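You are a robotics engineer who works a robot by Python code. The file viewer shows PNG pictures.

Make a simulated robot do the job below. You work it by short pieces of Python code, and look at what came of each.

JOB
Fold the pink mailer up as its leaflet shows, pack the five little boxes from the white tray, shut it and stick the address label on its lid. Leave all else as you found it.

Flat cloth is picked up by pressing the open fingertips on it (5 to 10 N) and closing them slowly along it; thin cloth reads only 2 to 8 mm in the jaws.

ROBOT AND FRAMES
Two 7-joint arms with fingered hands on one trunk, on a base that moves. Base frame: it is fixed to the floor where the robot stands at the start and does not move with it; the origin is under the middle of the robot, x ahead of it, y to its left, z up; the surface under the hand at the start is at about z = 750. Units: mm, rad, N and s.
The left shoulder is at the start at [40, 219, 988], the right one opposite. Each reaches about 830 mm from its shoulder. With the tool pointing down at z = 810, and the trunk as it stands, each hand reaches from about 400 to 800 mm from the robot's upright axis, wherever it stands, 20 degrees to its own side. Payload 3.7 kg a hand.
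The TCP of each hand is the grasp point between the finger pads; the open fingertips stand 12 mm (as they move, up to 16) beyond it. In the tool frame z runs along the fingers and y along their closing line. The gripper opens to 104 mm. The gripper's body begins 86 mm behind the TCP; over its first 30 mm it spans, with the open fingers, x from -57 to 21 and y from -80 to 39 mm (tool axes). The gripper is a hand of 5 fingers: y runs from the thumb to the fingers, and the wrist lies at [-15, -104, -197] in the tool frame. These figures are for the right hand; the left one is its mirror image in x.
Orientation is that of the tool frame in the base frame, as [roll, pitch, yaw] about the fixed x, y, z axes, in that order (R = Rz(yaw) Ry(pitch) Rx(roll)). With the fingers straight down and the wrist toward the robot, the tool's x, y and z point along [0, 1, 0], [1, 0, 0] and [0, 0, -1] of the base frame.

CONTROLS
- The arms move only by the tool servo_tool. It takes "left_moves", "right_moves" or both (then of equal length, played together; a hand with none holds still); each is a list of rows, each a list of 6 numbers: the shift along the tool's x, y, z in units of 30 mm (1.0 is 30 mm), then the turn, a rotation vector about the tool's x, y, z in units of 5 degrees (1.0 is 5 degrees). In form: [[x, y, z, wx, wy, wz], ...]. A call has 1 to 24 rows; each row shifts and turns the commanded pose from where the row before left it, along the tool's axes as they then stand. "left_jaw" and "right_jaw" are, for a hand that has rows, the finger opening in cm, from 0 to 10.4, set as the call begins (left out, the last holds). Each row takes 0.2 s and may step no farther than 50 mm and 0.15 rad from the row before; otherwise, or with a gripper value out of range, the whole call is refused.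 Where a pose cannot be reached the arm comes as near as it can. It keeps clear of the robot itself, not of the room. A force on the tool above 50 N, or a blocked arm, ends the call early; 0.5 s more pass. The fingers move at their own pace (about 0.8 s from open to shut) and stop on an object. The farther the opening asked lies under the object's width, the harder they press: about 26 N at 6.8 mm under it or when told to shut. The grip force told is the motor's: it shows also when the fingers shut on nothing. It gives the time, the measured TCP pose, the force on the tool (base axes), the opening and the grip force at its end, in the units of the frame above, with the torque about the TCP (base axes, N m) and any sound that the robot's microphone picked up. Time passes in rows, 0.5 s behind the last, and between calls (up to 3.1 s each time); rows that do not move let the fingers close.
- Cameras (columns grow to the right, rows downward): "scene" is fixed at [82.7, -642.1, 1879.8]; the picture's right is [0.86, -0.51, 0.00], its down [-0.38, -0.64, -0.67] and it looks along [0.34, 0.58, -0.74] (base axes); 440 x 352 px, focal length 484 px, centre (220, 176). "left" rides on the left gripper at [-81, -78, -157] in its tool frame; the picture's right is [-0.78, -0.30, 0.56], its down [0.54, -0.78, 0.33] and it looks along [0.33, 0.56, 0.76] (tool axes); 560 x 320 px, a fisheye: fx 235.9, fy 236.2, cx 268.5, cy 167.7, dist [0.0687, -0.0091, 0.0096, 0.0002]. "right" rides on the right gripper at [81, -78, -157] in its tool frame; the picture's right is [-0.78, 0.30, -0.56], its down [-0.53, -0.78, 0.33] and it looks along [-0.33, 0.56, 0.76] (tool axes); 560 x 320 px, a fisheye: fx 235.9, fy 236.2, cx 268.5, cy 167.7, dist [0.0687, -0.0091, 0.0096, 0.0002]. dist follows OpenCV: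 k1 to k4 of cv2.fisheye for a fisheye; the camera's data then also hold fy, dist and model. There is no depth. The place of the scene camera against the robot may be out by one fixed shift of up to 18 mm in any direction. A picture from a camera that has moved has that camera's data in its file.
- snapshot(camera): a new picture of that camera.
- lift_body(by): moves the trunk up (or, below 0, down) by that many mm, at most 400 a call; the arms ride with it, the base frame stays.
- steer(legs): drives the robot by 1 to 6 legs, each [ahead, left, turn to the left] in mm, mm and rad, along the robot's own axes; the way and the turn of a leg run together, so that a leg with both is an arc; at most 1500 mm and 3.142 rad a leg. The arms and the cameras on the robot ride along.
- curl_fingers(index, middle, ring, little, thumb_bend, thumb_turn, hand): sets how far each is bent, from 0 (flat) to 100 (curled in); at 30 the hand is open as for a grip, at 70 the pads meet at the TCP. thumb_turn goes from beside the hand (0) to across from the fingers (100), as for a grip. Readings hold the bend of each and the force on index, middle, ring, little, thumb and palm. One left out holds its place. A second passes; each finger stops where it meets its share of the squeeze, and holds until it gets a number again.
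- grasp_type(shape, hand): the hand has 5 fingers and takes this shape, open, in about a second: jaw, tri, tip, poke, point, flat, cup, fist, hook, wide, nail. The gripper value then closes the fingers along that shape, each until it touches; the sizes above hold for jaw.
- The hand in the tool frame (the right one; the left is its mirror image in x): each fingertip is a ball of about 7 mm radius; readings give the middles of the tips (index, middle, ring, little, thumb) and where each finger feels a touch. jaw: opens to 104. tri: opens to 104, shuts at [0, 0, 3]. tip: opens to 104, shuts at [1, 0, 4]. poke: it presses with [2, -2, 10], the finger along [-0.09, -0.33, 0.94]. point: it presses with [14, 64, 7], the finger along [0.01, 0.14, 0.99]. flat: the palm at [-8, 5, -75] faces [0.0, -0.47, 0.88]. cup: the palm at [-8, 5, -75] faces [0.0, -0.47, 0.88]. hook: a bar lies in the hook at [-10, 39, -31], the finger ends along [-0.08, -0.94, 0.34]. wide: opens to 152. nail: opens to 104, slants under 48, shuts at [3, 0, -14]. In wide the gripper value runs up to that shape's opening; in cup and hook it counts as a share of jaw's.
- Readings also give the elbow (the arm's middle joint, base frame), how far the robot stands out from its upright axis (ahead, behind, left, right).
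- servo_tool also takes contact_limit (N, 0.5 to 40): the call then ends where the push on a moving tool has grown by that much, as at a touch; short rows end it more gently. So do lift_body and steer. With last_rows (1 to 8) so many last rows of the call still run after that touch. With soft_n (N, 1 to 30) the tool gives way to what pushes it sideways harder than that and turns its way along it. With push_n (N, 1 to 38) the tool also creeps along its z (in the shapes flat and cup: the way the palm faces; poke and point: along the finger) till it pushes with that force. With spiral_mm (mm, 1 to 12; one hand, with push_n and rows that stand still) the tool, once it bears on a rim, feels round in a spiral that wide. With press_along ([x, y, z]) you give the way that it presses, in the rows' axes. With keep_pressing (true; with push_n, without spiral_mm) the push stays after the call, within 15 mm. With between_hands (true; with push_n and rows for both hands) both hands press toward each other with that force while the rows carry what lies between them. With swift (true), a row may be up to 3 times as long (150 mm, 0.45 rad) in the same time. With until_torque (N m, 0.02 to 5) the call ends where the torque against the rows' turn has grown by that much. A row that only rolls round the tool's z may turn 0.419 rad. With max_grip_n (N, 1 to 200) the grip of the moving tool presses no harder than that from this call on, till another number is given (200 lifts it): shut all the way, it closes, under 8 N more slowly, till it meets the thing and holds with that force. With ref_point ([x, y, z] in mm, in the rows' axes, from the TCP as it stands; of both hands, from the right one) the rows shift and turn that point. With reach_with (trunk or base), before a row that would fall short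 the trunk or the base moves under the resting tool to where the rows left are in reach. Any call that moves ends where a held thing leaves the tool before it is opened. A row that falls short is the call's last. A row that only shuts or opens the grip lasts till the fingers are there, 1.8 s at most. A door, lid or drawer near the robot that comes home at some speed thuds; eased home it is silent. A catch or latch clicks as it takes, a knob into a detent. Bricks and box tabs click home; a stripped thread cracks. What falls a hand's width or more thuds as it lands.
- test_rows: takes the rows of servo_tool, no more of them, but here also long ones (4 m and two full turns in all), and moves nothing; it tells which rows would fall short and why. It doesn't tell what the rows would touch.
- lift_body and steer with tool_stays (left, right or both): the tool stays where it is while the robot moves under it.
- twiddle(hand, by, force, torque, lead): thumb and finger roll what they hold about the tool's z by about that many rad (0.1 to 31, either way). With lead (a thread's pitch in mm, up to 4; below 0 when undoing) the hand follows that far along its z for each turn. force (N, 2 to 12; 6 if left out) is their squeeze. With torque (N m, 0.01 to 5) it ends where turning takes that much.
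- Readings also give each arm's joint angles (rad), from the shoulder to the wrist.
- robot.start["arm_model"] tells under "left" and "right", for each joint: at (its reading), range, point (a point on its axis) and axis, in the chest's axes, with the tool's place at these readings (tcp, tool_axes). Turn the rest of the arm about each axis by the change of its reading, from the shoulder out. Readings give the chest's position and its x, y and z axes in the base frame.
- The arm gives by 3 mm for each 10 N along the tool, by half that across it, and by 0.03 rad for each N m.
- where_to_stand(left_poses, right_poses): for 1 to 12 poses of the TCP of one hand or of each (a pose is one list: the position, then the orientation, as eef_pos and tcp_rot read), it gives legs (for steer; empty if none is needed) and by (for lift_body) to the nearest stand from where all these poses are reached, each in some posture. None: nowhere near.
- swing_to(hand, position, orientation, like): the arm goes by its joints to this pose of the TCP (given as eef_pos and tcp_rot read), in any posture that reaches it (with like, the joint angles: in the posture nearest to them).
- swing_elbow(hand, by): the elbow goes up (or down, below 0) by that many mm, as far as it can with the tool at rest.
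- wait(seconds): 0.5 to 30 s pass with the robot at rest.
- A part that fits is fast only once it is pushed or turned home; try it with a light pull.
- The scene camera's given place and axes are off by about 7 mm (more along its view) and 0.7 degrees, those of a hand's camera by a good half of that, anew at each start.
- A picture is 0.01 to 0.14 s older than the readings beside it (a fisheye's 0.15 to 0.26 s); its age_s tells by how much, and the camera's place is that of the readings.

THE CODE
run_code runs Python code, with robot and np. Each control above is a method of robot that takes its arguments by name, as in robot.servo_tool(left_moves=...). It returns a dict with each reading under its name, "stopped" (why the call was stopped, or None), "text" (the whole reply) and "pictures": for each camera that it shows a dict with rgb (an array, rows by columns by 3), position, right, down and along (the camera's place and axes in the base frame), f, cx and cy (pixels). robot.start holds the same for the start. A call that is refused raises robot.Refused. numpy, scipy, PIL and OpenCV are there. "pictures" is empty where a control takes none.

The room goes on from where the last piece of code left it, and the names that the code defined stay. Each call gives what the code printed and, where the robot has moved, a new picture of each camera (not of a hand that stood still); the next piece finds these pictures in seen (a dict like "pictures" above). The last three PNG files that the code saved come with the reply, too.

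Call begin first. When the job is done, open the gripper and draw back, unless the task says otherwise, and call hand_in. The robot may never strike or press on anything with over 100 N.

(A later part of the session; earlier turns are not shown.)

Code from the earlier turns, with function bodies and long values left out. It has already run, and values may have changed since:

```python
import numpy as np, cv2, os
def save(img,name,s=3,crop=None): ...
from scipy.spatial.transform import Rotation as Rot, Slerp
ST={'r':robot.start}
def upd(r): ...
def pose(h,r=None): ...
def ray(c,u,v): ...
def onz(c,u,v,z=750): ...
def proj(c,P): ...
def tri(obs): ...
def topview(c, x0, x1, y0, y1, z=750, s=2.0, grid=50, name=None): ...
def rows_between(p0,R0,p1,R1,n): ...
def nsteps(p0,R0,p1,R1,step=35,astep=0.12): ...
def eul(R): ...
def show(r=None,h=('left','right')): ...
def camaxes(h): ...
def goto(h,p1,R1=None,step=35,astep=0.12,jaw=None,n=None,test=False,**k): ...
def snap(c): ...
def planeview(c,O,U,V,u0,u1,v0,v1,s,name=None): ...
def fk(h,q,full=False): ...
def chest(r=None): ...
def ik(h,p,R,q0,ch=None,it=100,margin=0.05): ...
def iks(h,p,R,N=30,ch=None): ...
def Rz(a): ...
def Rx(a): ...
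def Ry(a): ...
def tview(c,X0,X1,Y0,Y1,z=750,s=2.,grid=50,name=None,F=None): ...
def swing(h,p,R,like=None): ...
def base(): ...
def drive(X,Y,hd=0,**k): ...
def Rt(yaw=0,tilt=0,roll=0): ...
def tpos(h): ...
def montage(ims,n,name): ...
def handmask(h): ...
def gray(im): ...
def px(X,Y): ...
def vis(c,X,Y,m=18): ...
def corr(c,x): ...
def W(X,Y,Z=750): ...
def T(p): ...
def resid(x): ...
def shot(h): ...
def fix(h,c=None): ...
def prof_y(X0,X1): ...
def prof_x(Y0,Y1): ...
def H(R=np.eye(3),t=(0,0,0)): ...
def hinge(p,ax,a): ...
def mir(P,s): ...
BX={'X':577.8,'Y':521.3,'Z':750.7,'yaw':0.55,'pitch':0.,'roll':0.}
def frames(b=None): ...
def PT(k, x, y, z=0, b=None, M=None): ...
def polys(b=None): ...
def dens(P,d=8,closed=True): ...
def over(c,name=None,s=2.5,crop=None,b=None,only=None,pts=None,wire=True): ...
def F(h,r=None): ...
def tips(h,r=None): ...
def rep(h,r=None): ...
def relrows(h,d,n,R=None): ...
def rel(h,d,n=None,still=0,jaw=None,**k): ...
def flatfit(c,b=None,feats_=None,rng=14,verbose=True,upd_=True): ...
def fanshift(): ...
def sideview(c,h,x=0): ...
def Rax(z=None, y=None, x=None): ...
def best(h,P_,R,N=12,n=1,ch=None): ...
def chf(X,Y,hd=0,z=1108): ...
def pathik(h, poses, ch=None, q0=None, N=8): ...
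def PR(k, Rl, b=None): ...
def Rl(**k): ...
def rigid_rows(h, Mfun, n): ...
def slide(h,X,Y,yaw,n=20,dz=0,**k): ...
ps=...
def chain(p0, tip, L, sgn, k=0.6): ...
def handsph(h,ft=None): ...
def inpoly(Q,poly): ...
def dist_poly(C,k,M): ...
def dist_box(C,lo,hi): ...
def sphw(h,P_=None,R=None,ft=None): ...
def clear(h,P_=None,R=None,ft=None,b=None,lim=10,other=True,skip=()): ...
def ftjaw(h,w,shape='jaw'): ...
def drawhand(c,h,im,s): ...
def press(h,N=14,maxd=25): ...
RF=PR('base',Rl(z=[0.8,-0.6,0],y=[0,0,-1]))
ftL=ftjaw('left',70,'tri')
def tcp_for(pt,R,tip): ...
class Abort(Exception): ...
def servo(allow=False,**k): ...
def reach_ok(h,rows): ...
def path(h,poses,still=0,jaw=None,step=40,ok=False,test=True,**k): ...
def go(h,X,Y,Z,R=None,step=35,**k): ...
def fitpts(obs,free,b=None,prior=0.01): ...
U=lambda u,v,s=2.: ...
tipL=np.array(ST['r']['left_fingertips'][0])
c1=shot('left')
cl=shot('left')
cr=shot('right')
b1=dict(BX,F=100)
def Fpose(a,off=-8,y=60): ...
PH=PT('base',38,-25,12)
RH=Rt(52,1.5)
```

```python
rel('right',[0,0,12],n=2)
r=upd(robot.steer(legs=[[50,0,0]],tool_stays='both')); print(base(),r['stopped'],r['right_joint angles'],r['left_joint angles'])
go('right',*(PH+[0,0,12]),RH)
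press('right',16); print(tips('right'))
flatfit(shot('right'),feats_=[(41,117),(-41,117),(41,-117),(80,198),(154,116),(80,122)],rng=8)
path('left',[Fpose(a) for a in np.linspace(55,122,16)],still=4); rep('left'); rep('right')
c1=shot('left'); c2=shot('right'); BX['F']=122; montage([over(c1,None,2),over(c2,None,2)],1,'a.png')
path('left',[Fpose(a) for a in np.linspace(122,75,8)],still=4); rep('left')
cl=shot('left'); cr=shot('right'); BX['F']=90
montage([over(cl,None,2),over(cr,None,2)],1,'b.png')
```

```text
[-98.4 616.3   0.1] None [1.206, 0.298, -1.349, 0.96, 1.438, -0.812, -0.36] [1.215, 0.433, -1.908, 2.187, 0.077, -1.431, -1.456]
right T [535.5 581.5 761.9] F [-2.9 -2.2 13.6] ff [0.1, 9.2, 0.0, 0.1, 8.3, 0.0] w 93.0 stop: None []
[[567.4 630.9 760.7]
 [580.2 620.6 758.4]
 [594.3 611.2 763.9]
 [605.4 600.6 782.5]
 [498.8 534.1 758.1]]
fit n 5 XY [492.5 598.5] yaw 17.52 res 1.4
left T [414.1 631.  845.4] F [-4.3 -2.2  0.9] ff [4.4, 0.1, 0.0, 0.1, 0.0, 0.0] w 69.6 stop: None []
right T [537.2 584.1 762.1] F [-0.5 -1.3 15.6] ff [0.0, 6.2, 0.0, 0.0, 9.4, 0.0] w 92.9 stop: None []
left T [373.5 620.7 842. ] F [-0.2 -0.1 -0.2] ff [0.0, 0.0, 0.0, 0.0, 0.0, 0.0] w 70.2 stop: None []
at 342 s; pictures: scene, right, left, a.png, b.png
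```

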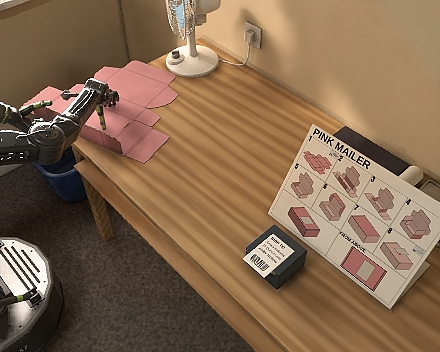

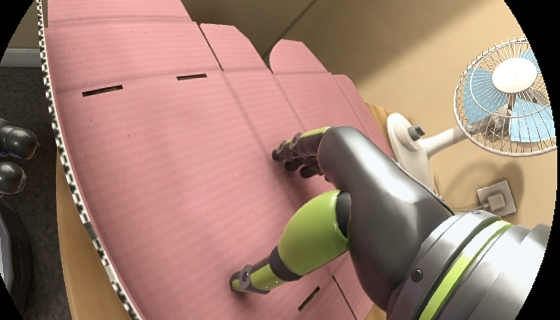

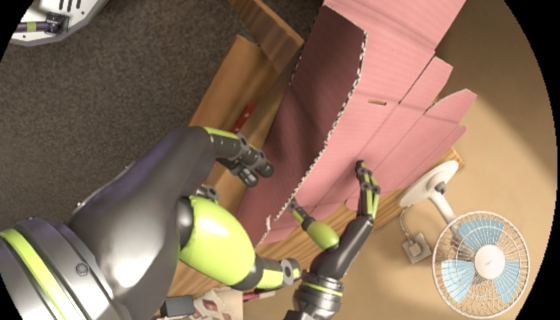

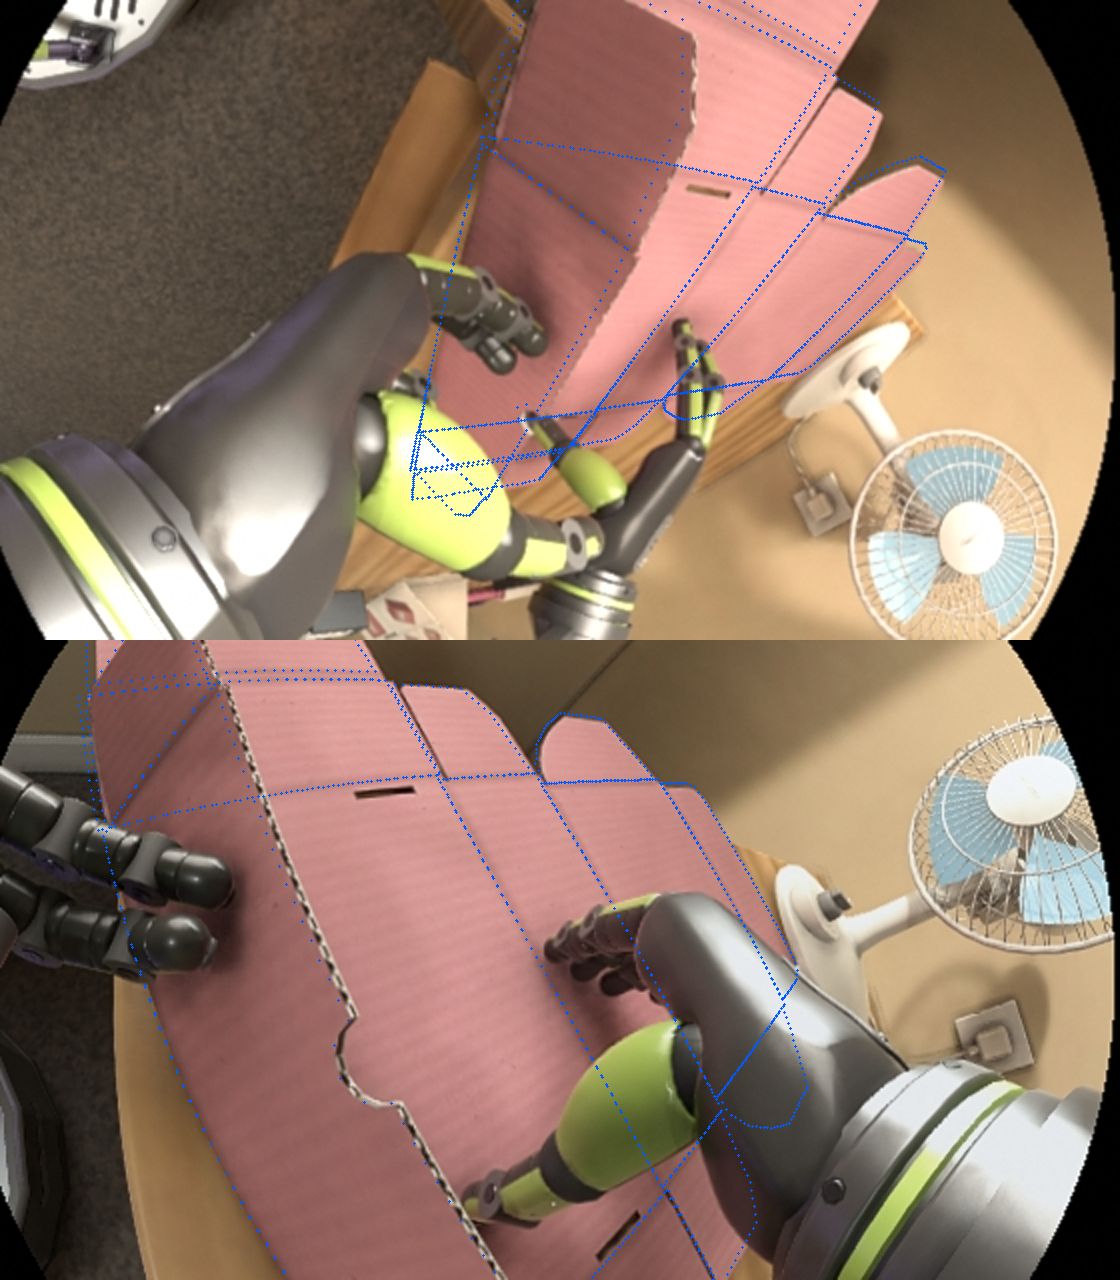

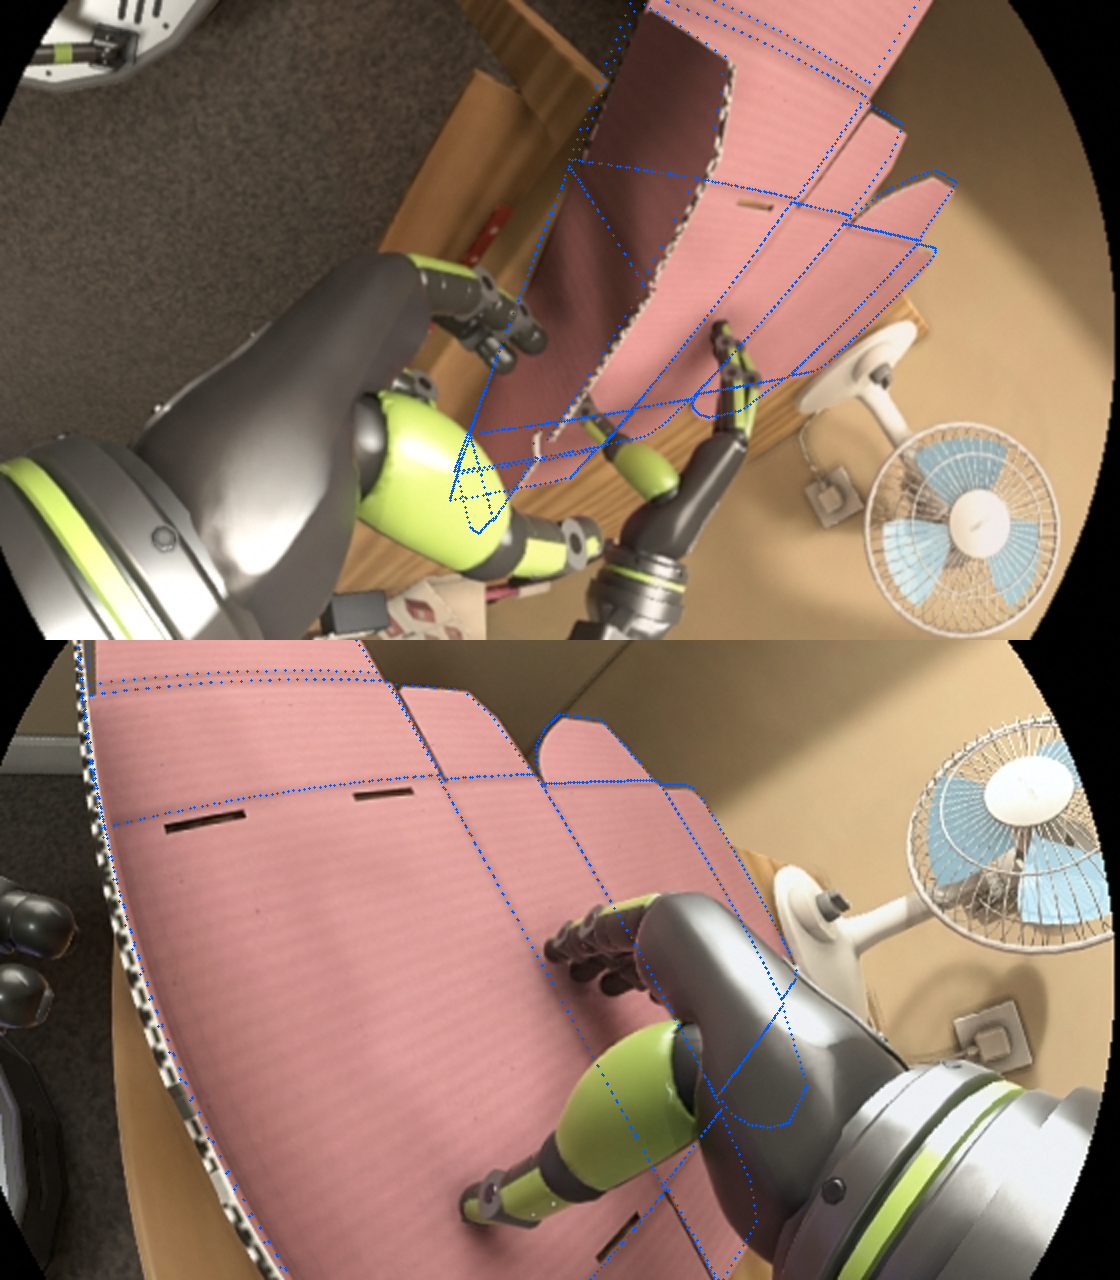

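```python
BX['F']=88
p,R=pose('left'); go('left',*(tpos('left')-15*T(R[:,2])+[0,0,70]))
go('left',400,800,940,Rax(z=[0.6,-0.8,0],y=[0,0,-1]))
rel('right',[0,0,110],n=6)
ftH=np.array([[6,59,3],[-11,59,4],[-28,60,0],[-43,57,-19],[42,56,-47.]])
RH=Rt(BX['yaw']+10,0); PH=tcp_for(PT('base',5,0,8),RH,ftH[1])
print('hold',PH,clear('right',PH,RH,ftH,dict(BX,B=126),other=False,lim=25))
ftL=ftjaw('left',35); 
def Bpose(a,x=200,y=132,zz=(0.3,-0.95,0),off=-8,roll=None):
    b=dict(BX,B=a); R=PR('lid',Rl(z=zz,y=[0,0,-1]),b if roll is None else dict(BX,B=roll)); return tcp_for(PT('lid',x,y,off,b),R,ftL[0]),R
for a,x,y in ((0,205,130),(15,205,130),(30,190,95),(60,190,95),(90,190,95),(125,190,95)):
    print(a,Bpose(a,x,y)[0],clear('left',*Bpose(a,x,y),ftL,dict(BX,B=a),other=(PH,RH,ftH)))
ps=[Bpose(a,x,y) for a,x,y in ((0,205,180),(0,205,130),(30,190,95),(60,190,95),(90,190,95),(125,190,95))]
for b_ in [(40,620,0,1108),(60,660,0,1140),(40,700,-10,1140),(0,700,-15,1108)]:
    print(b_,pathik('left',ps,chf(*b_)),pathik('right',[(PH,RH)],chf(*b_),q0=[1.1,0.5,-1.2,1.8,0.7,-1.2,0.7]))
```

```text
Traceback (most recent call last):
  File "code49", line 4, in <module>
    go('left',400,800,940,Rax(z=[0.6,-0.8,0],y=[0,0,-1]))
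    ~~^^^^^^^^^^^^^^^^^^^^^^^^^^^^^^^^^^^^^^^^^^^^^^^^^^^
  File "code41", line 29, in go
    r=path(h,[((X,Y,Z),R)],step=step,**k); e=np.linalg.norm(tpos(h)-[X,Y,Z])
  File "code41", line 20, in path
    if test: reach_ok(h,rows[i:i+24])
             ~~~~~~~~^^^^^^^^^^^^^^^^
  File "code41", line 12, in reach_ok
    if 'every row is in reach' not in t: raise Abort('test: '+t.split('\n')[0])
                                         ^^^^^^^^^^^^^^^^^^^^^^^^^^^^^^^^^^^^^^
Abort: test: left hand would fall short: row 6 (row 6: joint 3, 7 at its end (1 is at the shoulder); short by 16.0 mm and 0.052 rad; another posture of the arm reaches the last pose; with reach_with the robot looks for a place from which the rows are in reach)
at 346 s; pictures: scene, left
```

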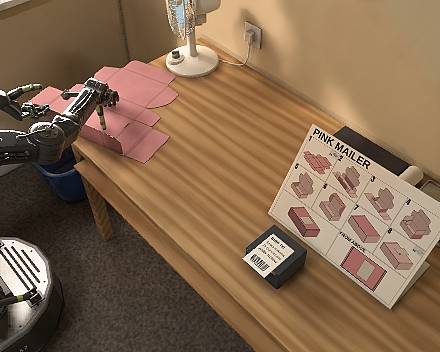

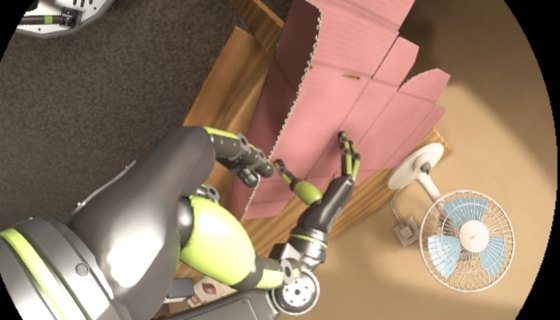

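```python
print(ST['r']['left_joint angles'],tpos('left'))
rel('right',[0,0,110],n=6)
ftH=np.array([[6,59,3],[-11,59,4],[-28,60,0],[-43,57,-19],[42,56,-47.]])
RH=Rt(BX['yaw']+10,0); PH=tcp_for(PT('base',5,0,8),RH,ftH[1])
print('hold',PH,clear('right',PH,RH,ftH,dict(BX,B=126),other=False,lim=25))
ftL=ftjaw('left',35); 
def Bpose(a,x=200,y=132,zz=(0.3,-0.95,0),off=-8,roll=None):
    b=dict(BX,B=a); R=PR('lid',Rl(z=zz,y=[0,0,-1]),b if roll is None else dict(BX,B=roll)); return tcp_for(PT('lid',x,y,off,b),R,ftL[0]),R
for a,x,y in ((0,205,130),(15,205,130),(30,190,95),(60,190,95),(90,190,95),(125,190,95)):
    print(a,Bpose(a,x,y)[0],clear('left',*Bpose(a,x,y),ftL,dict(BX,B=a),other=(PH,RH,ftH)))
ps=[Bpose(a,x,y) for a,x,y in ((0,205,180),(0,205,130),(30,190,95),(60,190,95),(90,190,95),(125,190,95))]
for b_ in [(40,620,0,1108),(60,660,0,1140),(40,700,-10,1140),(0,700,-15,1108)]:
    print(b_,pathik('left',ps,chf(*b_)),pathik('right',[(PH,RH)],chf(*b_),q0=[1.1,0.5,-1.2,1.8,0.7,-1.2,0.7]))
```

```text
[1.372, 0.457, -1.752, 2.272, 0.33, -1.473, -1.543] [361.5 625.1 914. ]
hold [439.8 582.5 762.7] [('base', 'middle3', 0), ('F', 'thumb1', 4), ('B', 'middle1', 24), ('lid', 'palm', 17), ('tuck', 'wrist', 20), ('table', 'middle3', 2)]
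0 [641.8 783.8 767.2] [('B', 'little3', 8), ('lid', 'ring3', 7), ('eBL', 'palm', -8), ('fL', 'index3', 0), ('table', 'ring3', 7)]
15 [633.8 781.3 797.4] [('B', 'little3', 8), ('lid', 'ring3', 7), ('eBL', 'palm', -8), ('fL', 'index3', 0)]
30 [616.9 739.2 817. ] [('B', 'little3', 2), ('lid', 'index3', 0), ('eBL', 'palm', -12), ('fL', 'index3', 9), ('table', 'little2', 3)]
60 [574.8 725.9 849. ] [('B', 'little3', 2), ('lid', 'middle3', 0), ('eBL', 'palm', -12), ('fL', 'index3', 9)]
90 [523.1 709.6 854.7] [('B', 'little3', 2), ('lid', 'middle3', 0), ('eBL', 'palm', -12), ('iL', 'wrist', -22), ('fL', 'index3', 9)]
125 [469.1 692.5 826.4] [('B', 'little3', 2), ('lid', 'middle3', 0), ('eBL', 'palm', -12), ('oL', 'palm', -15), ('sL', 'wrist', -16), ('iL', 'wrist', -22), ('fL', 'index3', 9), ('table', 'palm', 9), ('hand:thumb3', 'thumb3', 29)]
(40, 620, 0, 1108) (0.66, [1.17, 0.92, -1.76, 1.32, -0.5, 0.42, -1.48], [0.75, 0.68, -1.77, 1.37, -2.05, -1.35, -2.09]) (0.4, [0.86, 0.6, -1.33, 2.11, 0.46, -1.31, 0.96], [0.86, 0.6, -1.33, 2.11, 0.46, -1.31, 0.96])
(60, 660, 0, 1140) (0.63, [1.13, 0.87, -1.81, 1.38, -0.43, 0.28, -1.55], [0.68, 0.55, -1.79, 1.28, -2.05, -1.38, -2.16]) (0.35, [0.75, 0.74, -1.34, 2.16, 0.38, -1.2, 0.95], [0.75, 0.74, -1.34, 2.16, 0.38, -1.2, 0.95])
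(40, 700, -10, 1140) (0.6, [1.1, 1.0, -1.81, 1.49, -0.27, 0.15, -1.65], [0.63, 0.61, -1.73, 1.32, -1.96, -1.41, -2.27]) (0.52, [0.83, 0.65, -1.33, 2.0, 0.55, -1.08, 0.72], [0.83, 0.65, -1.33, 2.0, 0.55, -1.08, 0.72])
(0, 700, -15, 1108) (0.5, [1.19, 1.09, -1.85, 1.47, -0.33, 0.2, -1.52], [0.85, 0.69, -1.96, 1.4, -1.74, -1.51, -2.31]) (0.68, [0.97, 0.49, -1.32, 1.83, 0.71, -1.09, 0.58], [0.97, 0.49, -1.32, 1.83, 0.71, -1.09, 0.58])
at 350 s; pictures: scene, right
```

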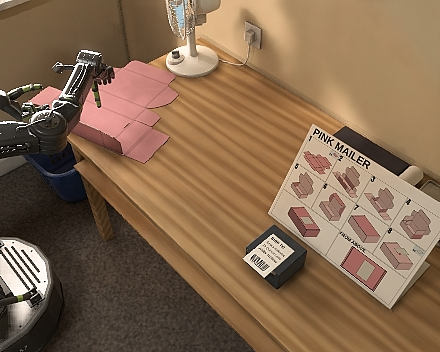

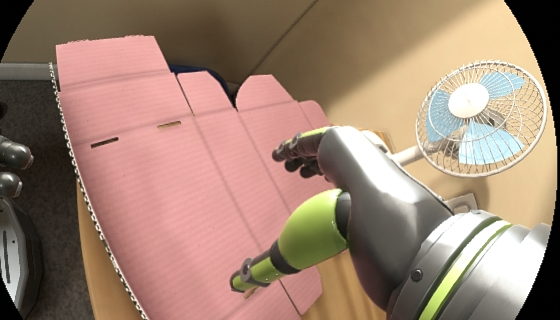

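```python
for a,x,y,roll in ((0,222,132,0),(20,222,125,15),(45,222,115,35),(70,222,112,55),(95,222,112,75)):
    P_,R=Bpose(a,x,y,zz=(0.15,-1,0),roll=roll)
    print(a,P_,clear('left',P_,R,ftL,dict(BX,B=a),other=(PH,RH,ftH)))
ps=[Bpose(a,x,y,zz=(0.15,-1,0),roll=roll) for a,x,y,roll in ((0,222,190,0),(0,222,132,0),(20,222,125,15),(45,222,115,35),(70,222,112,55),(95,222,112,75))]
for b_ in [(40,700,-10,1140),(60,720,-15,1120),(0,700,-15,1108)]:
    print(b_,pathik('left',ps,chf(*b_)))
ftF=np.array([[-11.5,96,-24],[11,106,-18.5],[33,98,-24],[54,76,-36],[-42,56,-47.]])
def flatR(psi,phi,roll):
    # finger direction: heading psi (0 = -y of the box, + toward -x), pitched down by phi; palm toward -x, rolled downward by roll
    d=np.array([-np.sin(np.radians(psi))*np.cos(np.radians(phi)),-np.cos(np.radians(psi))*np.cos(np.radians(phi)),-np.sin(np.radians(phi))])
    n=np.array([-np.cos(np.radians(psi)),np.sin(np.radians(psi)),0]); n=Rot.from_rotvec(d*np.radians(roll)).apply(n)
    A=np.stack([d,n,np.cross(d,n)],1); dt=np.array([0,.88,.47]);nt=np.array([0,-.47,.88]); dt/=np.linalg.norm(dt); nt/=np.linalg.norm(nt)
    return PR('base',A@np.stack([dt,nt,np.cross(dt,nt)],1).T)
for psi,phi,roll in [(0,20,0),(10,20,0),(10,30,0),(0,30,0)]:
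    ps=[]
    for a in (60,90,125):
        b=dict(BX,B=a); R=flatR(psi,phi,(a-90)*0.8); P_=tcp_for(PT('B',138,70,-8,b),R,ftF[1]); ps.append((P_,R))
        print(psi,phi,a,T(R@[0,-.47,.88])*100,clear('left',P_,R,ftF,b,other=(PH,RH,ftH),lim=5))
    for b_ in [(40,700,-10,1140),(60,720,-15,1120)]: print('   ',b_,pathik('left',ps,chf(*b_)))
```

```text
0 [657.4 791.9 767.2] [('fL', 'index3', 0)]
20 [648.1 781.6 814. ] [('lid', 'middle3', 5), ('eBL', 'little1', 8), ('fL', 'little3', -3)]
45 [615.7 760.9 862.4] [('lid', 'ring3', -4), ('eBL', 'little1', 4), ('fL', 'little3', -7)]
70 [564.5 741.6 890.9] [('lid', 'ring3', -7), ('eBL', 'little1', 5), ('fL', 'little2', -8)]
95 [505.  722.8 893.7] [('lid', 'middle3', -5), ('eBL', 'little1', 7), ('fL', 'ring3', -6)]
(40, 700, -10, 1140) (0.3, [0.99, 0.97, -1.6, 1.28, -0.5, 0.48, -1.6], [1.27, 0.86, -2.27, 2.07, -1.0, -1.18, -2.16])
(60, 720, -15, 1120) (0.06, [0.99, 1.15, -1.63, 1.52, -0.5, 0.33, -1.54], [1.43, 0.8, -2.5, 2.22, -0.91, -1.44, -2.17])
(0, 700, -15, 1108) (0.39, [0.43, 0.25, 0.45, 1.25, -2.22, 1.51, -1.3], [-0.17, 0.0, 0.13, 2.1, -2.22, 0.61, -2.09])
0 20 60 [-82.7 -40.7  38.1] [('B', 'middle1', -1), ('lid', 'thumb3', -3), ('eBL', 'palm', -6), ('fL', 'palm', -9)]
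0 20 90 [-95.1 -30.   -0. ] [('B', 'middle3', 0), ('lid', 'index3', 0), ('eBL', 'little3', 2), ('fL', 'thumb1', -9)]
0 20 125 [-88.8 -11.2 -44. ] [('B', 'middle3', 0), ('lid', 'index3', 5)]
    (40, 700, -10, 1140) (-0.12, [0.37, 0.3, 0.03, 1.24, -1.45, 1.62, -2.57], [0.24, 0.48, -0.19, 1.65, -1.62, 1.47, -3.0])
    (60, 720, -15, 1120) (-0.01, [0.21, 0.35, 0.08, 1.49, -1.4, 1.53, -2.45], [0.1, 0.44, -0.03, 1.85, -1.68, 1.51, -3.0])
10 20 60 [-88.5 -25.7  38.1] [('B', 'middle3', 0), ('lid', 'thumb3', -8), ('fL', 'thumb1', -12)]
10 20 90 [-98.9 -13.1  -0. ] [('B', 'middle3', 0), ('lid', 'index3', 1)]
10 20 125 [-89.4   4.3 -44. ] [('B', 'middle3', 0)]
    (40, 700, -10, 1140) (-0.27, [0.55, 0.31, -0.05, 0.96, -1.44, 1.8, -2.7], [0.39, 0.45, -0.23, 1.46, -1.58, 1.64, -3.0])
    (60, 720, -15, 1120) (-0.14, [0.38, 0.34, 0.07, 1.27, -1.42, 1.76, -2.54], [0.24, 0.46, -0.09, 1.68, -1.59, 1.64, -3.0])
10 30 60 [-87.7 -32.   35.1] [('B', 'middle3', 0), ('lid', 'thumb3', -4), ('eBL', 'little3', 2), ('fL', 'palm', -15)]
10 30 90 [-98.9 -13.1  -0. ] [('B', 'middle3', 0), ('lid', 'index3', 0), ('fL', 'thumb2', 5)]
10 30 125 [-90.4  11.7 -40.6] [('B', 'middle3', 0), ('lid', 'index3', 5)]
    (40, 700, -10, 1140) (-0.08, [0.56, 0.35, -0.13, 1.11, -1.5, 1.75, -2.51], [0.47, 0.5, -0.34, 1.54, -1.64, 1.66, -3.0])
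    (60, 720, -15, 1120) (0.05, [0.41, 0.4, -0.02, 1.38, -1.47, 1.71, -2.36], [0.33, 0.47, -0.15, 1.74, -1.69, 1.73, -2.95])
0 30 60 [-80.8 -46.8  35.1] [('B', 'little3', -5), ('lid', 'middle1', -5), ('eBL', 'little1', -10), ('fL', 'index1', -11)]
0 30 90 [-95.1 -30.   -0. ] [('B', 'middle3', 0), ('lid', 'thumb2', -2), ('eBL', 'little3', 2), ('fL', 'thumb1', -11)]
0 30 125 [-91.1  -4.2 -40.6] [('B', 'middle3', 0), ('lid', 'index3', 5)]
    (40, 700, -10, 1140) (0.09, [0.4, 0.37, -0.09, 1.36, -1.5, 1.56, -2.37], [0.33, 0.47, -0.24, 1.72, -1.74, 1.58, -2.91])
    (60, 720, -15, 1120) (0.23, [0.26, 0.46, -0.05, 1.59, -1.44, 1.46, -2.24], [0.22, 0.56, -0.19, 1.9, -1.71, 1.51, -2.77])
at 350 s; pictures: none, as the robot has not moved
```

```python
go('right',500,500,960,Rt(35,0))
go('left',380,720,980)
r=swing('left',W(380,900,980),Rax(z=[0.6,-0.8,0],y=[0,0,-1]),[1.0, 1.3, -1.4, 1.6, -0.5, 0.5, -1.5]); print(r['left_joint angles'])
drive(10,690,-12)
show(); print(tpos('left'),tpos('right'))
go('right',*(PH+[0,0,110]),RH)
c=shot('right'); flatfit(c,feats_=[(41,117),(-41,117),(41,-117),(-41,-117),(80,198),(154,116),(154,-116),(80,122),(80,-122)],rng=12); over(c,'a.png',2)
for a,x,y,roll in ((0,222,132,0),(20,222,120,20),(45,222,105,45),(70,222,105,68),(90,222,105,85)):
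    P_,R=Bpose(a,x,y,zz=(0.15,-1,0),roll=roll)
    print(a,P_,clear('left',P_,R,ftL,dict(BX,B=a),other=(PH,RH,ftH)))
ps=[Bpose(a,x,y,zz=(0.15,-1,0),roll=roll) for a,x,y,roll in ((0,222,210,0),(0,222,132,0),(20,222,120,20),(45,222,105,45),(70,222,105,68),(90,222,105,85))]
print(pathik('left',ps,q0=ST['r']['left_joint angles']),pathik('left',ps))
```

```text
[1.107, 1.524, -1.161, 1.963, -1.023, 0.756, -0.768]
base [  8.3 689.8 -12.2] None
left pos [335.5 964.4 980.5] rpy [-89.9, -0.1, -142.9] F [0.2, 0.7, -0.3] w 70.2 gf 0.2 ff [0.0, 0.0, 0.1, 0.0, 0.1, 0.0]
right pos [457.2 565.5 957.8] rpy [-180.0, 0.1, 125.5] F [-0.4, -0.9, -0.5] w 101.2 gf 0.0 ff [0.0, 0.0, 0.1, 0.0, 0.0, 0.0]
[536.3 868.9 980.5] [568.8 453.1 957.8]
fit n 4 XY [494.2 597.5] yaw 16.89 res 0.5
0 [661.3 789.  767.2] [('fL', 'index3', 0)]
20 [651.5 773.5 812.8] [('lid', 'middle3', 2), ('eBL', 'little1', 8), ('fL', 'middle3', 0)]
45 [619.7 748.2 858.8] [('lid', 'middle3', 0), ('eBL', 'palm', 2), ('fL', 'palm', 1)]
70 [568.5 732.7 885.3] [('lid', 'middle3', 0), ('eBL', 'palm', 2), ('fL', 'little3', 0)]
90 [522.4 718.7 889.2] [('B', 'little3', 9), ('lid', 'ring3', -2), ('eBL', 'little1', 1), ('fL', 'little3', -3)]
(0.32, [0.85, 1.01, -1.25, 1.22, -0.78, 0.66, -1.42], [1.34, 0.9, -2.25, 1.97, -1.08, -1.14, -2.16]) (0.4, [0.58, 0.92, -0.76, 1.22, 1.98, -0.82, 1.89], [-0.06, 0.53, -0.32, 1.97, -0.22, -0.09, 2.42])
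at 360 s; pictures: scene, right, left, a.png
```

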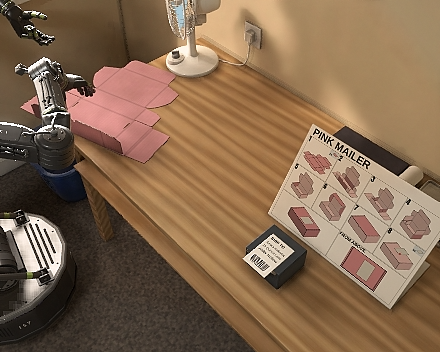

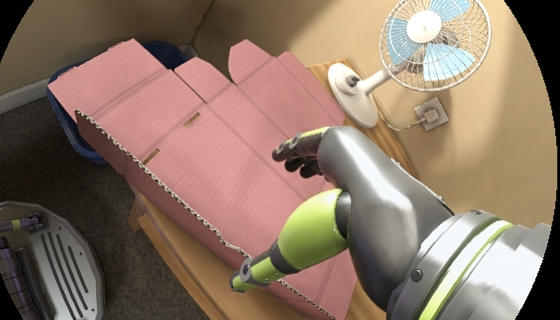

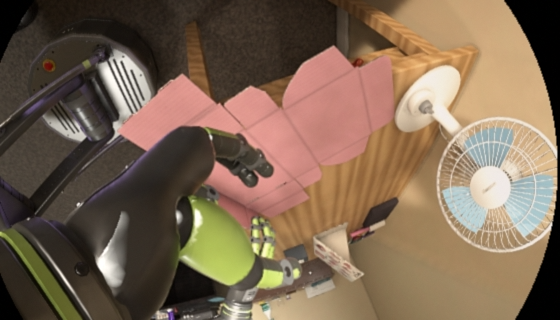

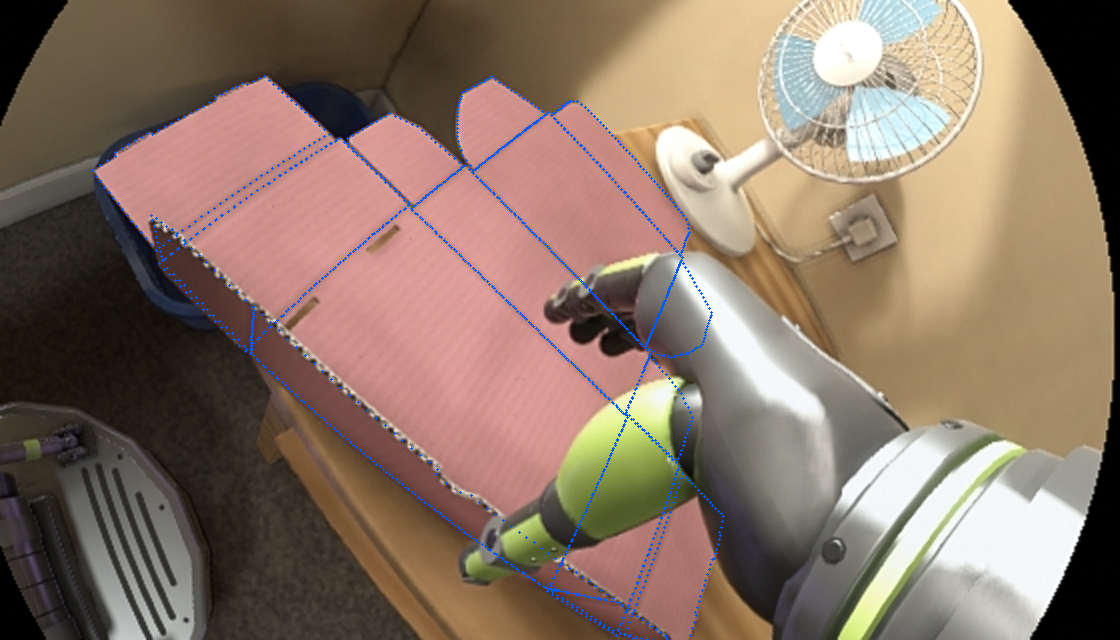

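```python
upd(robot.grasp_type(shape='flat',hand='right'))
r=upd(robot.curl_fingers(index=31,middle=30,ring=30,little=25,hand='right')); ftH=np.array(r['right_fingertips']); print(ftH)
RH=Rt(BX['yaw']+10,0); PH=tcp_for(PT('base',5,10,8),RH,ftH[1])
print(clear('right',PH,RH,b=dict(BX,B=126),other=False,lim=25))
go('right',*(PH+[0,0,12]),RH,step=20); press('right',20)
upd(robot.grasp_type(shape='jaw',hand='left'))
ZZ=(0.15,-1,0)
P0,R0=Bpose(0,222,215,ZZ,off=-14)
go('left',*(P0+[0,0,90]),R0,jaw=3.5); go('left',*P0,R0,step=20); rel('left',[0,0,0],n=2)
ftL=np.array(ST['r']['left_fingertips']); print(ftL,ST['r']['left_joint angles'])
over(shot('left'),'a.png',2)
```

```text
[[  6.   55.8   4.6]
 [-11.3  59.1   4. ]
 [-28.2  59.9   0.3]
 [-48.7  59.2 -21.1]
 [ 39.4  55.5 -46.8]]
[('base', 'index3', 0), ('F', 'thumb1', 3), ('B', 'middle1', 24), ('lid', 'palm', 17), ('tuck', 'wrist', 20), ('table', 'index3', 1)]
right T [440.5 590.9 762. ] F [-3.3 -2.4 14.7] ff [0.1, 18.6, 0.0, 0.0, 0.0, 0.1] w 46.2 stop: None []
[[ -6.4  25.5   4.3]
 [ 11.2  23.9   4.4]
 [ 27.3  25.3   0.3]
 [ 43.5  28.1 -12.2]
 [ -0.1 -25.1   3.2]] [0.775, 0.997, -1.129, 1.203, -0.866, 0.709, -1.382]
at 375 s; pictures: scene, right, left, a.png
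```

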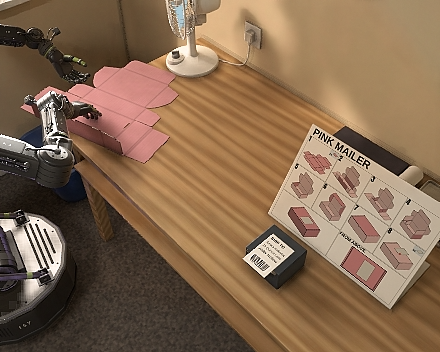

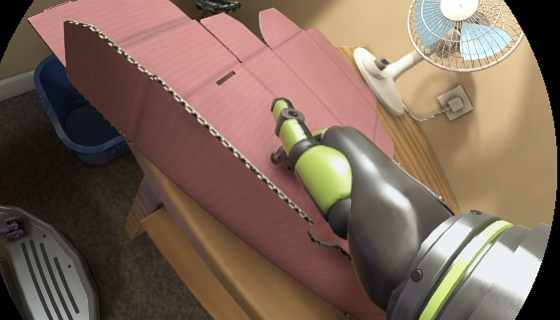

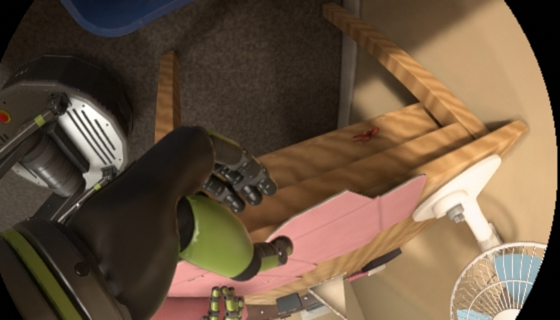

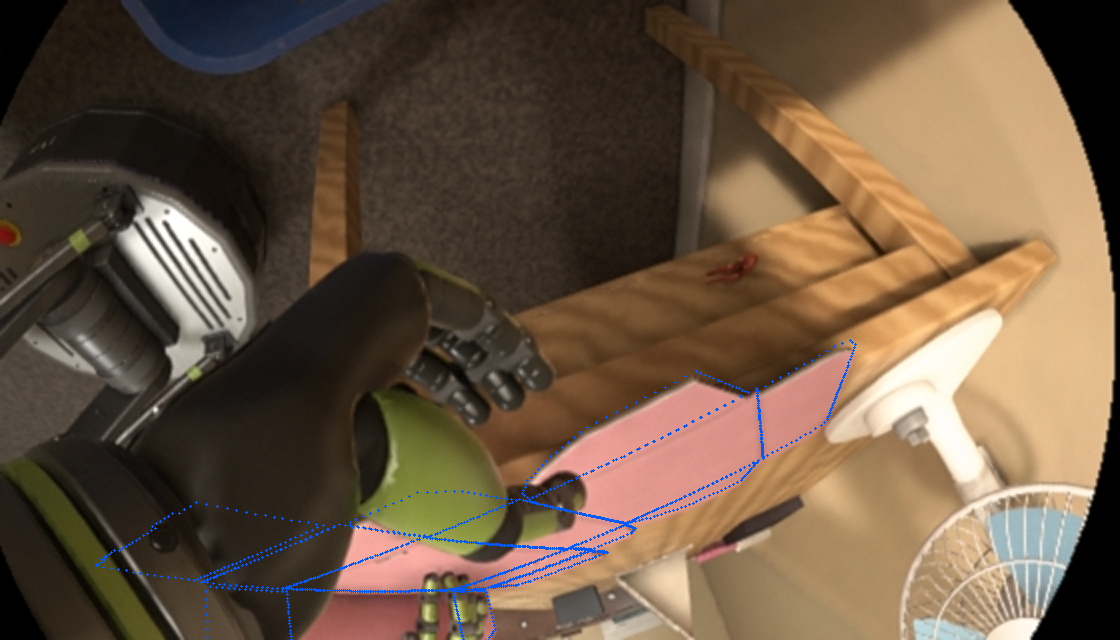

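```python
go('left',*Bpose(0,224,134,ZZ,off=-13)[0],R0,step=10,contact_limit=4); rep('left')
def Bp(a): return Bpose(a,224,float(np.interp(a,[0,8,20,40],[134,132,120,108])),ZZ,roll=float(np.interp(a,[0,60,90],[0,60,86])))
for a0,a1 in ((0,10),(10,25),(25,45)):
    path('left',[Bp(a) for a in np.linspace(a0,a1,7)],still=4); print(a1,end=' '); rep('left'); rep('right')
BX['B']=45
montage([over(shot('left'),None,2),over(shot('right'),None,2)],1,'a.png')
```

```text
left T [663.1 791.8 763.7] F [ 0.4 -0.2  0.4] ff [0.1, 0.0, 0.1, 0.1, 0.0, 0.0] w 34.8 stop: None []
10 left T [660.4 786.5 790.8] F [-0.2  0.5 -1.3] ff [0.6, 0.6, 0.1, 0.1, 0.0, 0.1] w 35.6 stop: None []
right T [443.3 593.9 761.4] F [-2.5 -1.9 19.2] ff [0.1, 21.6, 0.0, 0.0, 0.0, 0.0] w 45.4 stop: None []
25 left T [646.7 769.5 823.4] F [ 1.   1.6 -2.2] ff [0.5, 1.4, 1.1, 0.1, 0.0, 0.0] w 33.9 stop: None []
right T [443.4 593.8 761.3] F [-2.6 -1.9 19.8] ff [0.1, 21.9, 0.1, 0.1, 0.0, 0.1] w 45.3 stop: None []
45 left T [617.  752.3 861.5] F [ 1.8  1.3 -1.5] ff [0.0, 1.3, 1.5, 0.0, 0.0, 0.0] w 33.9 stop: None []
right T [443.3 594.6 761. ] F [-2.4 -1.8 19.5] ff [0.1, 22.0, 0.1, 0.0, 0.0, 0.0] w 46.4 stop: None []
at 387 s; pictures: scene, left, a.png
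```

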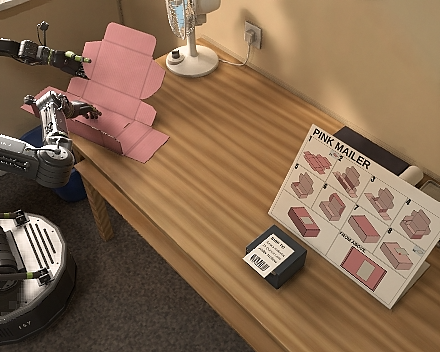

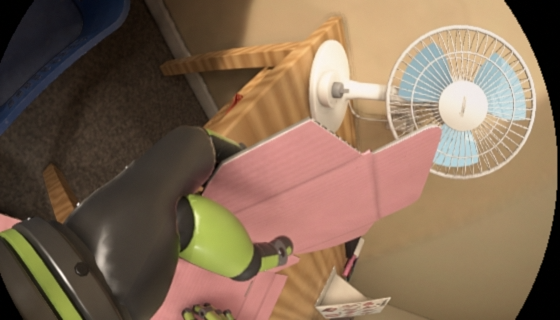

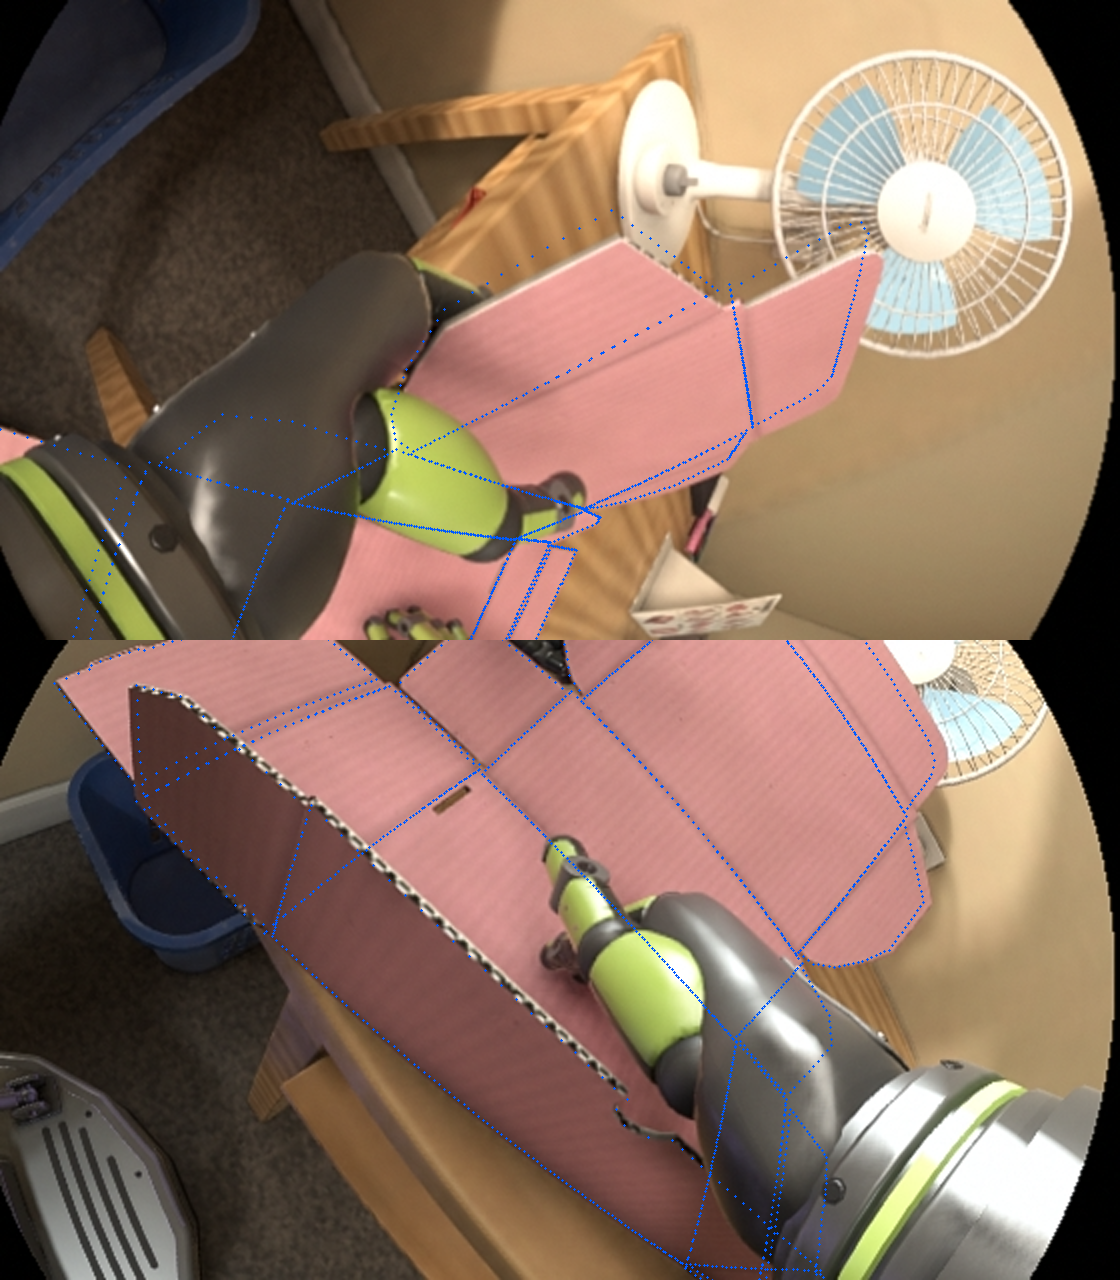

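```python
for zz in ((0.15,-1,0),(0,-1,0)):
  for a,roll in ((90,86),(105,98),(115,106),(124,114)):
    P_,R=Bpose(a,228,108,zz,roll=roll)
    print(zz,a,P_,clear('left',P_,R,ftL,dict(BX,B=a),lim=15))
def Bp(a):
    return Bpose(a,float(np.interp(a,[45,90],[224,228])),108,(float(np.interp(a,[45,90,124],[0.15,0.1,0.0])),-1,0),roll=float(np.interp(a,[0,60,90,124],[0,60,86,114])))
print(pathik('left',[Bp(a) for a in (45,60,75,90,105,124)],q0=ST['r']['left_joint angles']))
print(clear('right',b=dict(BX,B=124,lid=6),lim=25))
path('left',[Bp(a) for a in np.linspace(45,90,13)],still=4); rep('left'); rep('right'); print(ST['r']['left_joint angles'])
BX['B']=90
montage([over(shot('left'),None,2),over(shot('right'),None,2)],1,'a.png')
```

```text
(0.15, -1, 0) 90 [520.5 721.8 894.3] [('B', 'little3', 14), ('lid', 'middle3', -3), ('eBL', 'little1', 7), ('fL', 'little2', -1)]
(0.15, -1, 0) 105 [484.9 711.  886.1] [('B', 'little3', 13), ('lid', 'ring3', -4), ('eBL', 'little1', 7), ('fL', 'little2', -4)]
(0.15, -1, 0) 115 [462.8 704.3 875.2] [('B', 'little3', 13), ('lid', 'ring3', -5), ('eBL', 'little1', 8), ('iL', 'wrist', 12), ('fL', 'little2', -6)]
(0.15, -1, 0) 124 [444.8 698.8 861.8] [('B', 'little3', 13), ('lid', 'ring3', -6), ('eFL', 'wrist', 14), ('eBL', 'little1', 9), ('iL', 'wrist', -6), ('fL', 'little2', -7)]
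(0, -1, 0) 90 [520.2 722.8 894.9] [('lid', 'middle3', -3), ('fL', 'ring3', -2)]
(0, -1, 0) 105 [484.6 711.9 886.6] [('lid', 'ring3', -4), ('fL', 'ring3', -4)]
(0, -1, 0) 115 [462.3 705.2 875.8] [('lid', 'ring3', -5), ('fL', 'ring3', -5)]
(0, -1, 0) 124 [444.3 699.7 862.3] [('lid', 'ring3', -6), ('fL', 'little2', -6)]
(0.0, [0.59, 0.95, -0.93, 1.76, -2.7, 0.29, -0.21], [-0.26, 0.45, -0.32, 2.0, -2.86, -0.23, -1.87])
[('base', 'middle3', 1), ('F', 'thumb1', 1), ('B', 'middle1', 24), ('lid', 'palm', 14), ('tuck', 'wrist', 16), ('table', 'middle3', 3)]
left T [520.5 722.4 895.5] F [ 1.8 -0.1 -0.2] ff [0.0, 0.0, 1.6, 0.3, 0.0, 0.0] w 35.1 stop: None []
right T [442.  592.6 759.4] F [-1.9 -1.6 20.1] ff [0.0, 19.8, 0.0, 0.0, 0.1, 0.0] w 45.9 stop: None []
[-0.059, 0.517, -0.278, 2.021, -2.88, 0.171, -1.237]
at 391 s; pictures: scene, left, a.png
```

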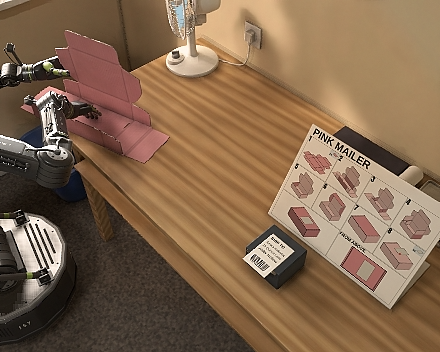

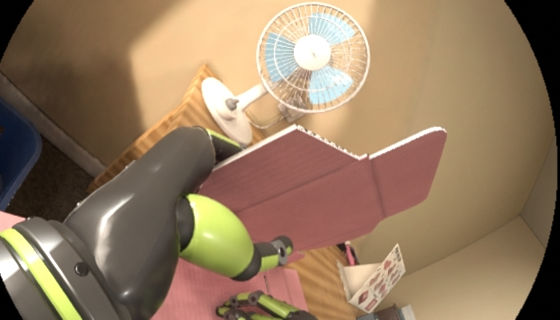

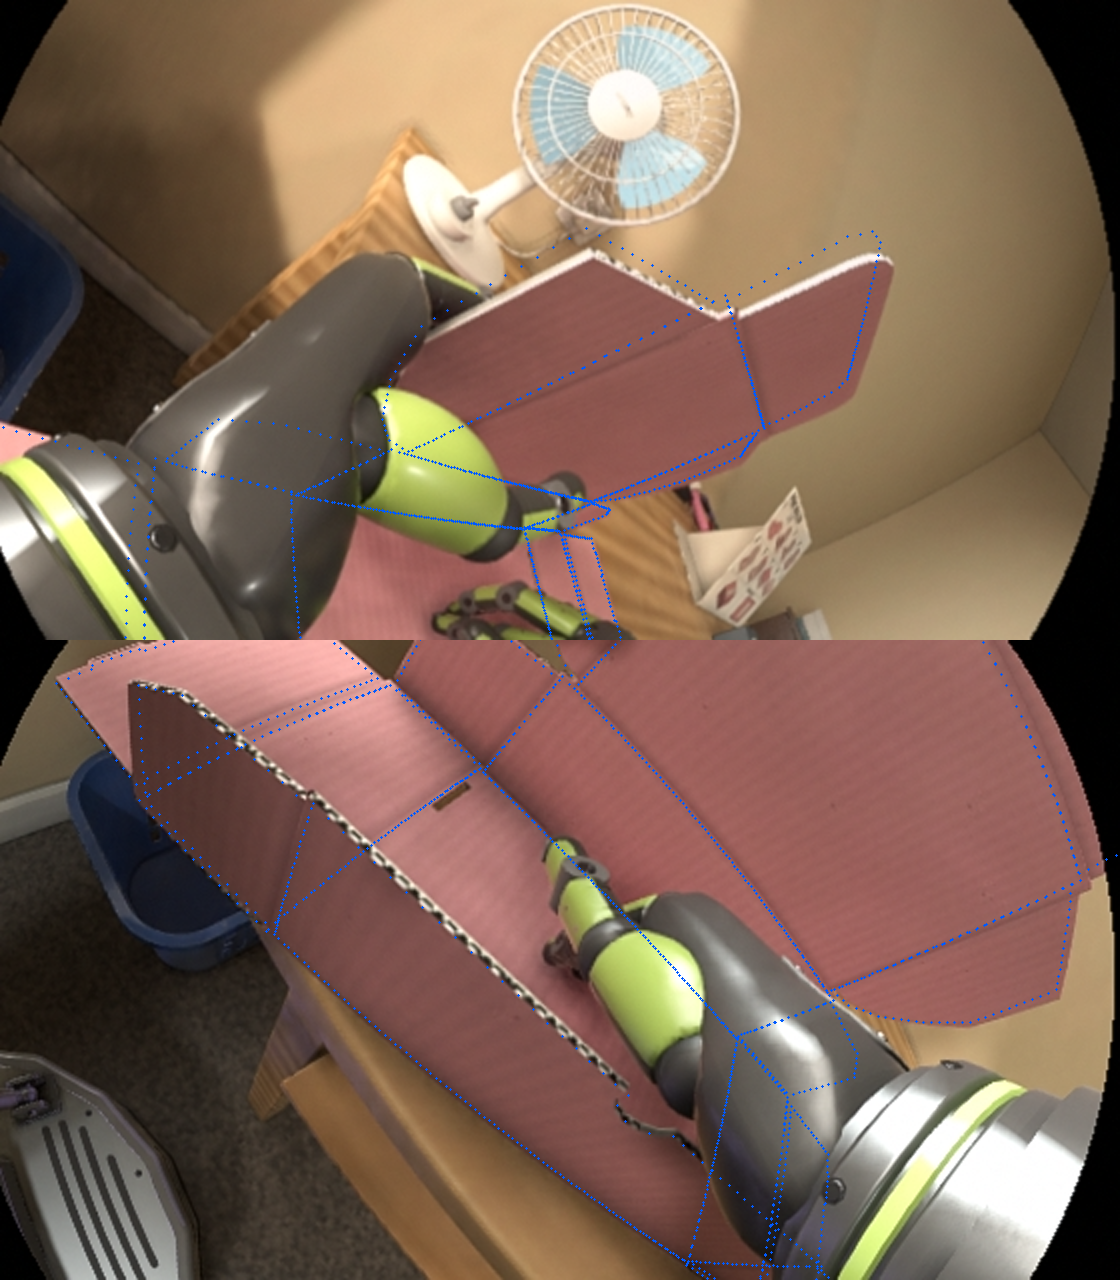

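```python
path('left',[Bp(a) for a in np.linspace(90,119,9)],still=4); rep('left'); rep('right'); print(ST['r']['left_joint angles'])
BX['B']=120; c1=shot('left'); c2=shot('right'); i1=over(c2,None,2)
path('left',[Bp(a) for a in np.linspace(119,82,10)],still=4); rep('left'); rep('right')
BX['B']=88; cr=shot('right'); cs=shot('scene')
montage([i1,over(cr,None,2)],1,'a.png'); over(cs,'b.png',5,(0,10,190,180))
```

```text
left T [452.5 701.8 870.3] F [1.8 0.3 1. ] ff [0.0, 0.0, 0.3, 1.6, 0.0, 0.0] w 35.1 stop: None []
right T [443.3 593.3 761. ] F [-0.8 -1.3 20. ] ff [0.0, 21.2, 0.0, 0.1, 0.0, 0.0] w 45.0 stop: None []
[-0.234, 0.449, -0.312, 2.011, -2.88, -0.164, -1.766]
left T [542.5 728.8 892.8] F [ 0.4  0.1 -0. ] ff [0.0, 0.1, 0.1, 0.0, 0.1, 0.0] w 35.1 stop: None []
right T [442.2 593.  759.5] F [-1.6 -1.2 20.2] ff [0.1, 22.0, 0.0, 0.0, 0.1, 0.0] w 45.7 stop: None []
at 398 s; pictures: scene, left, a.png, b.png
```

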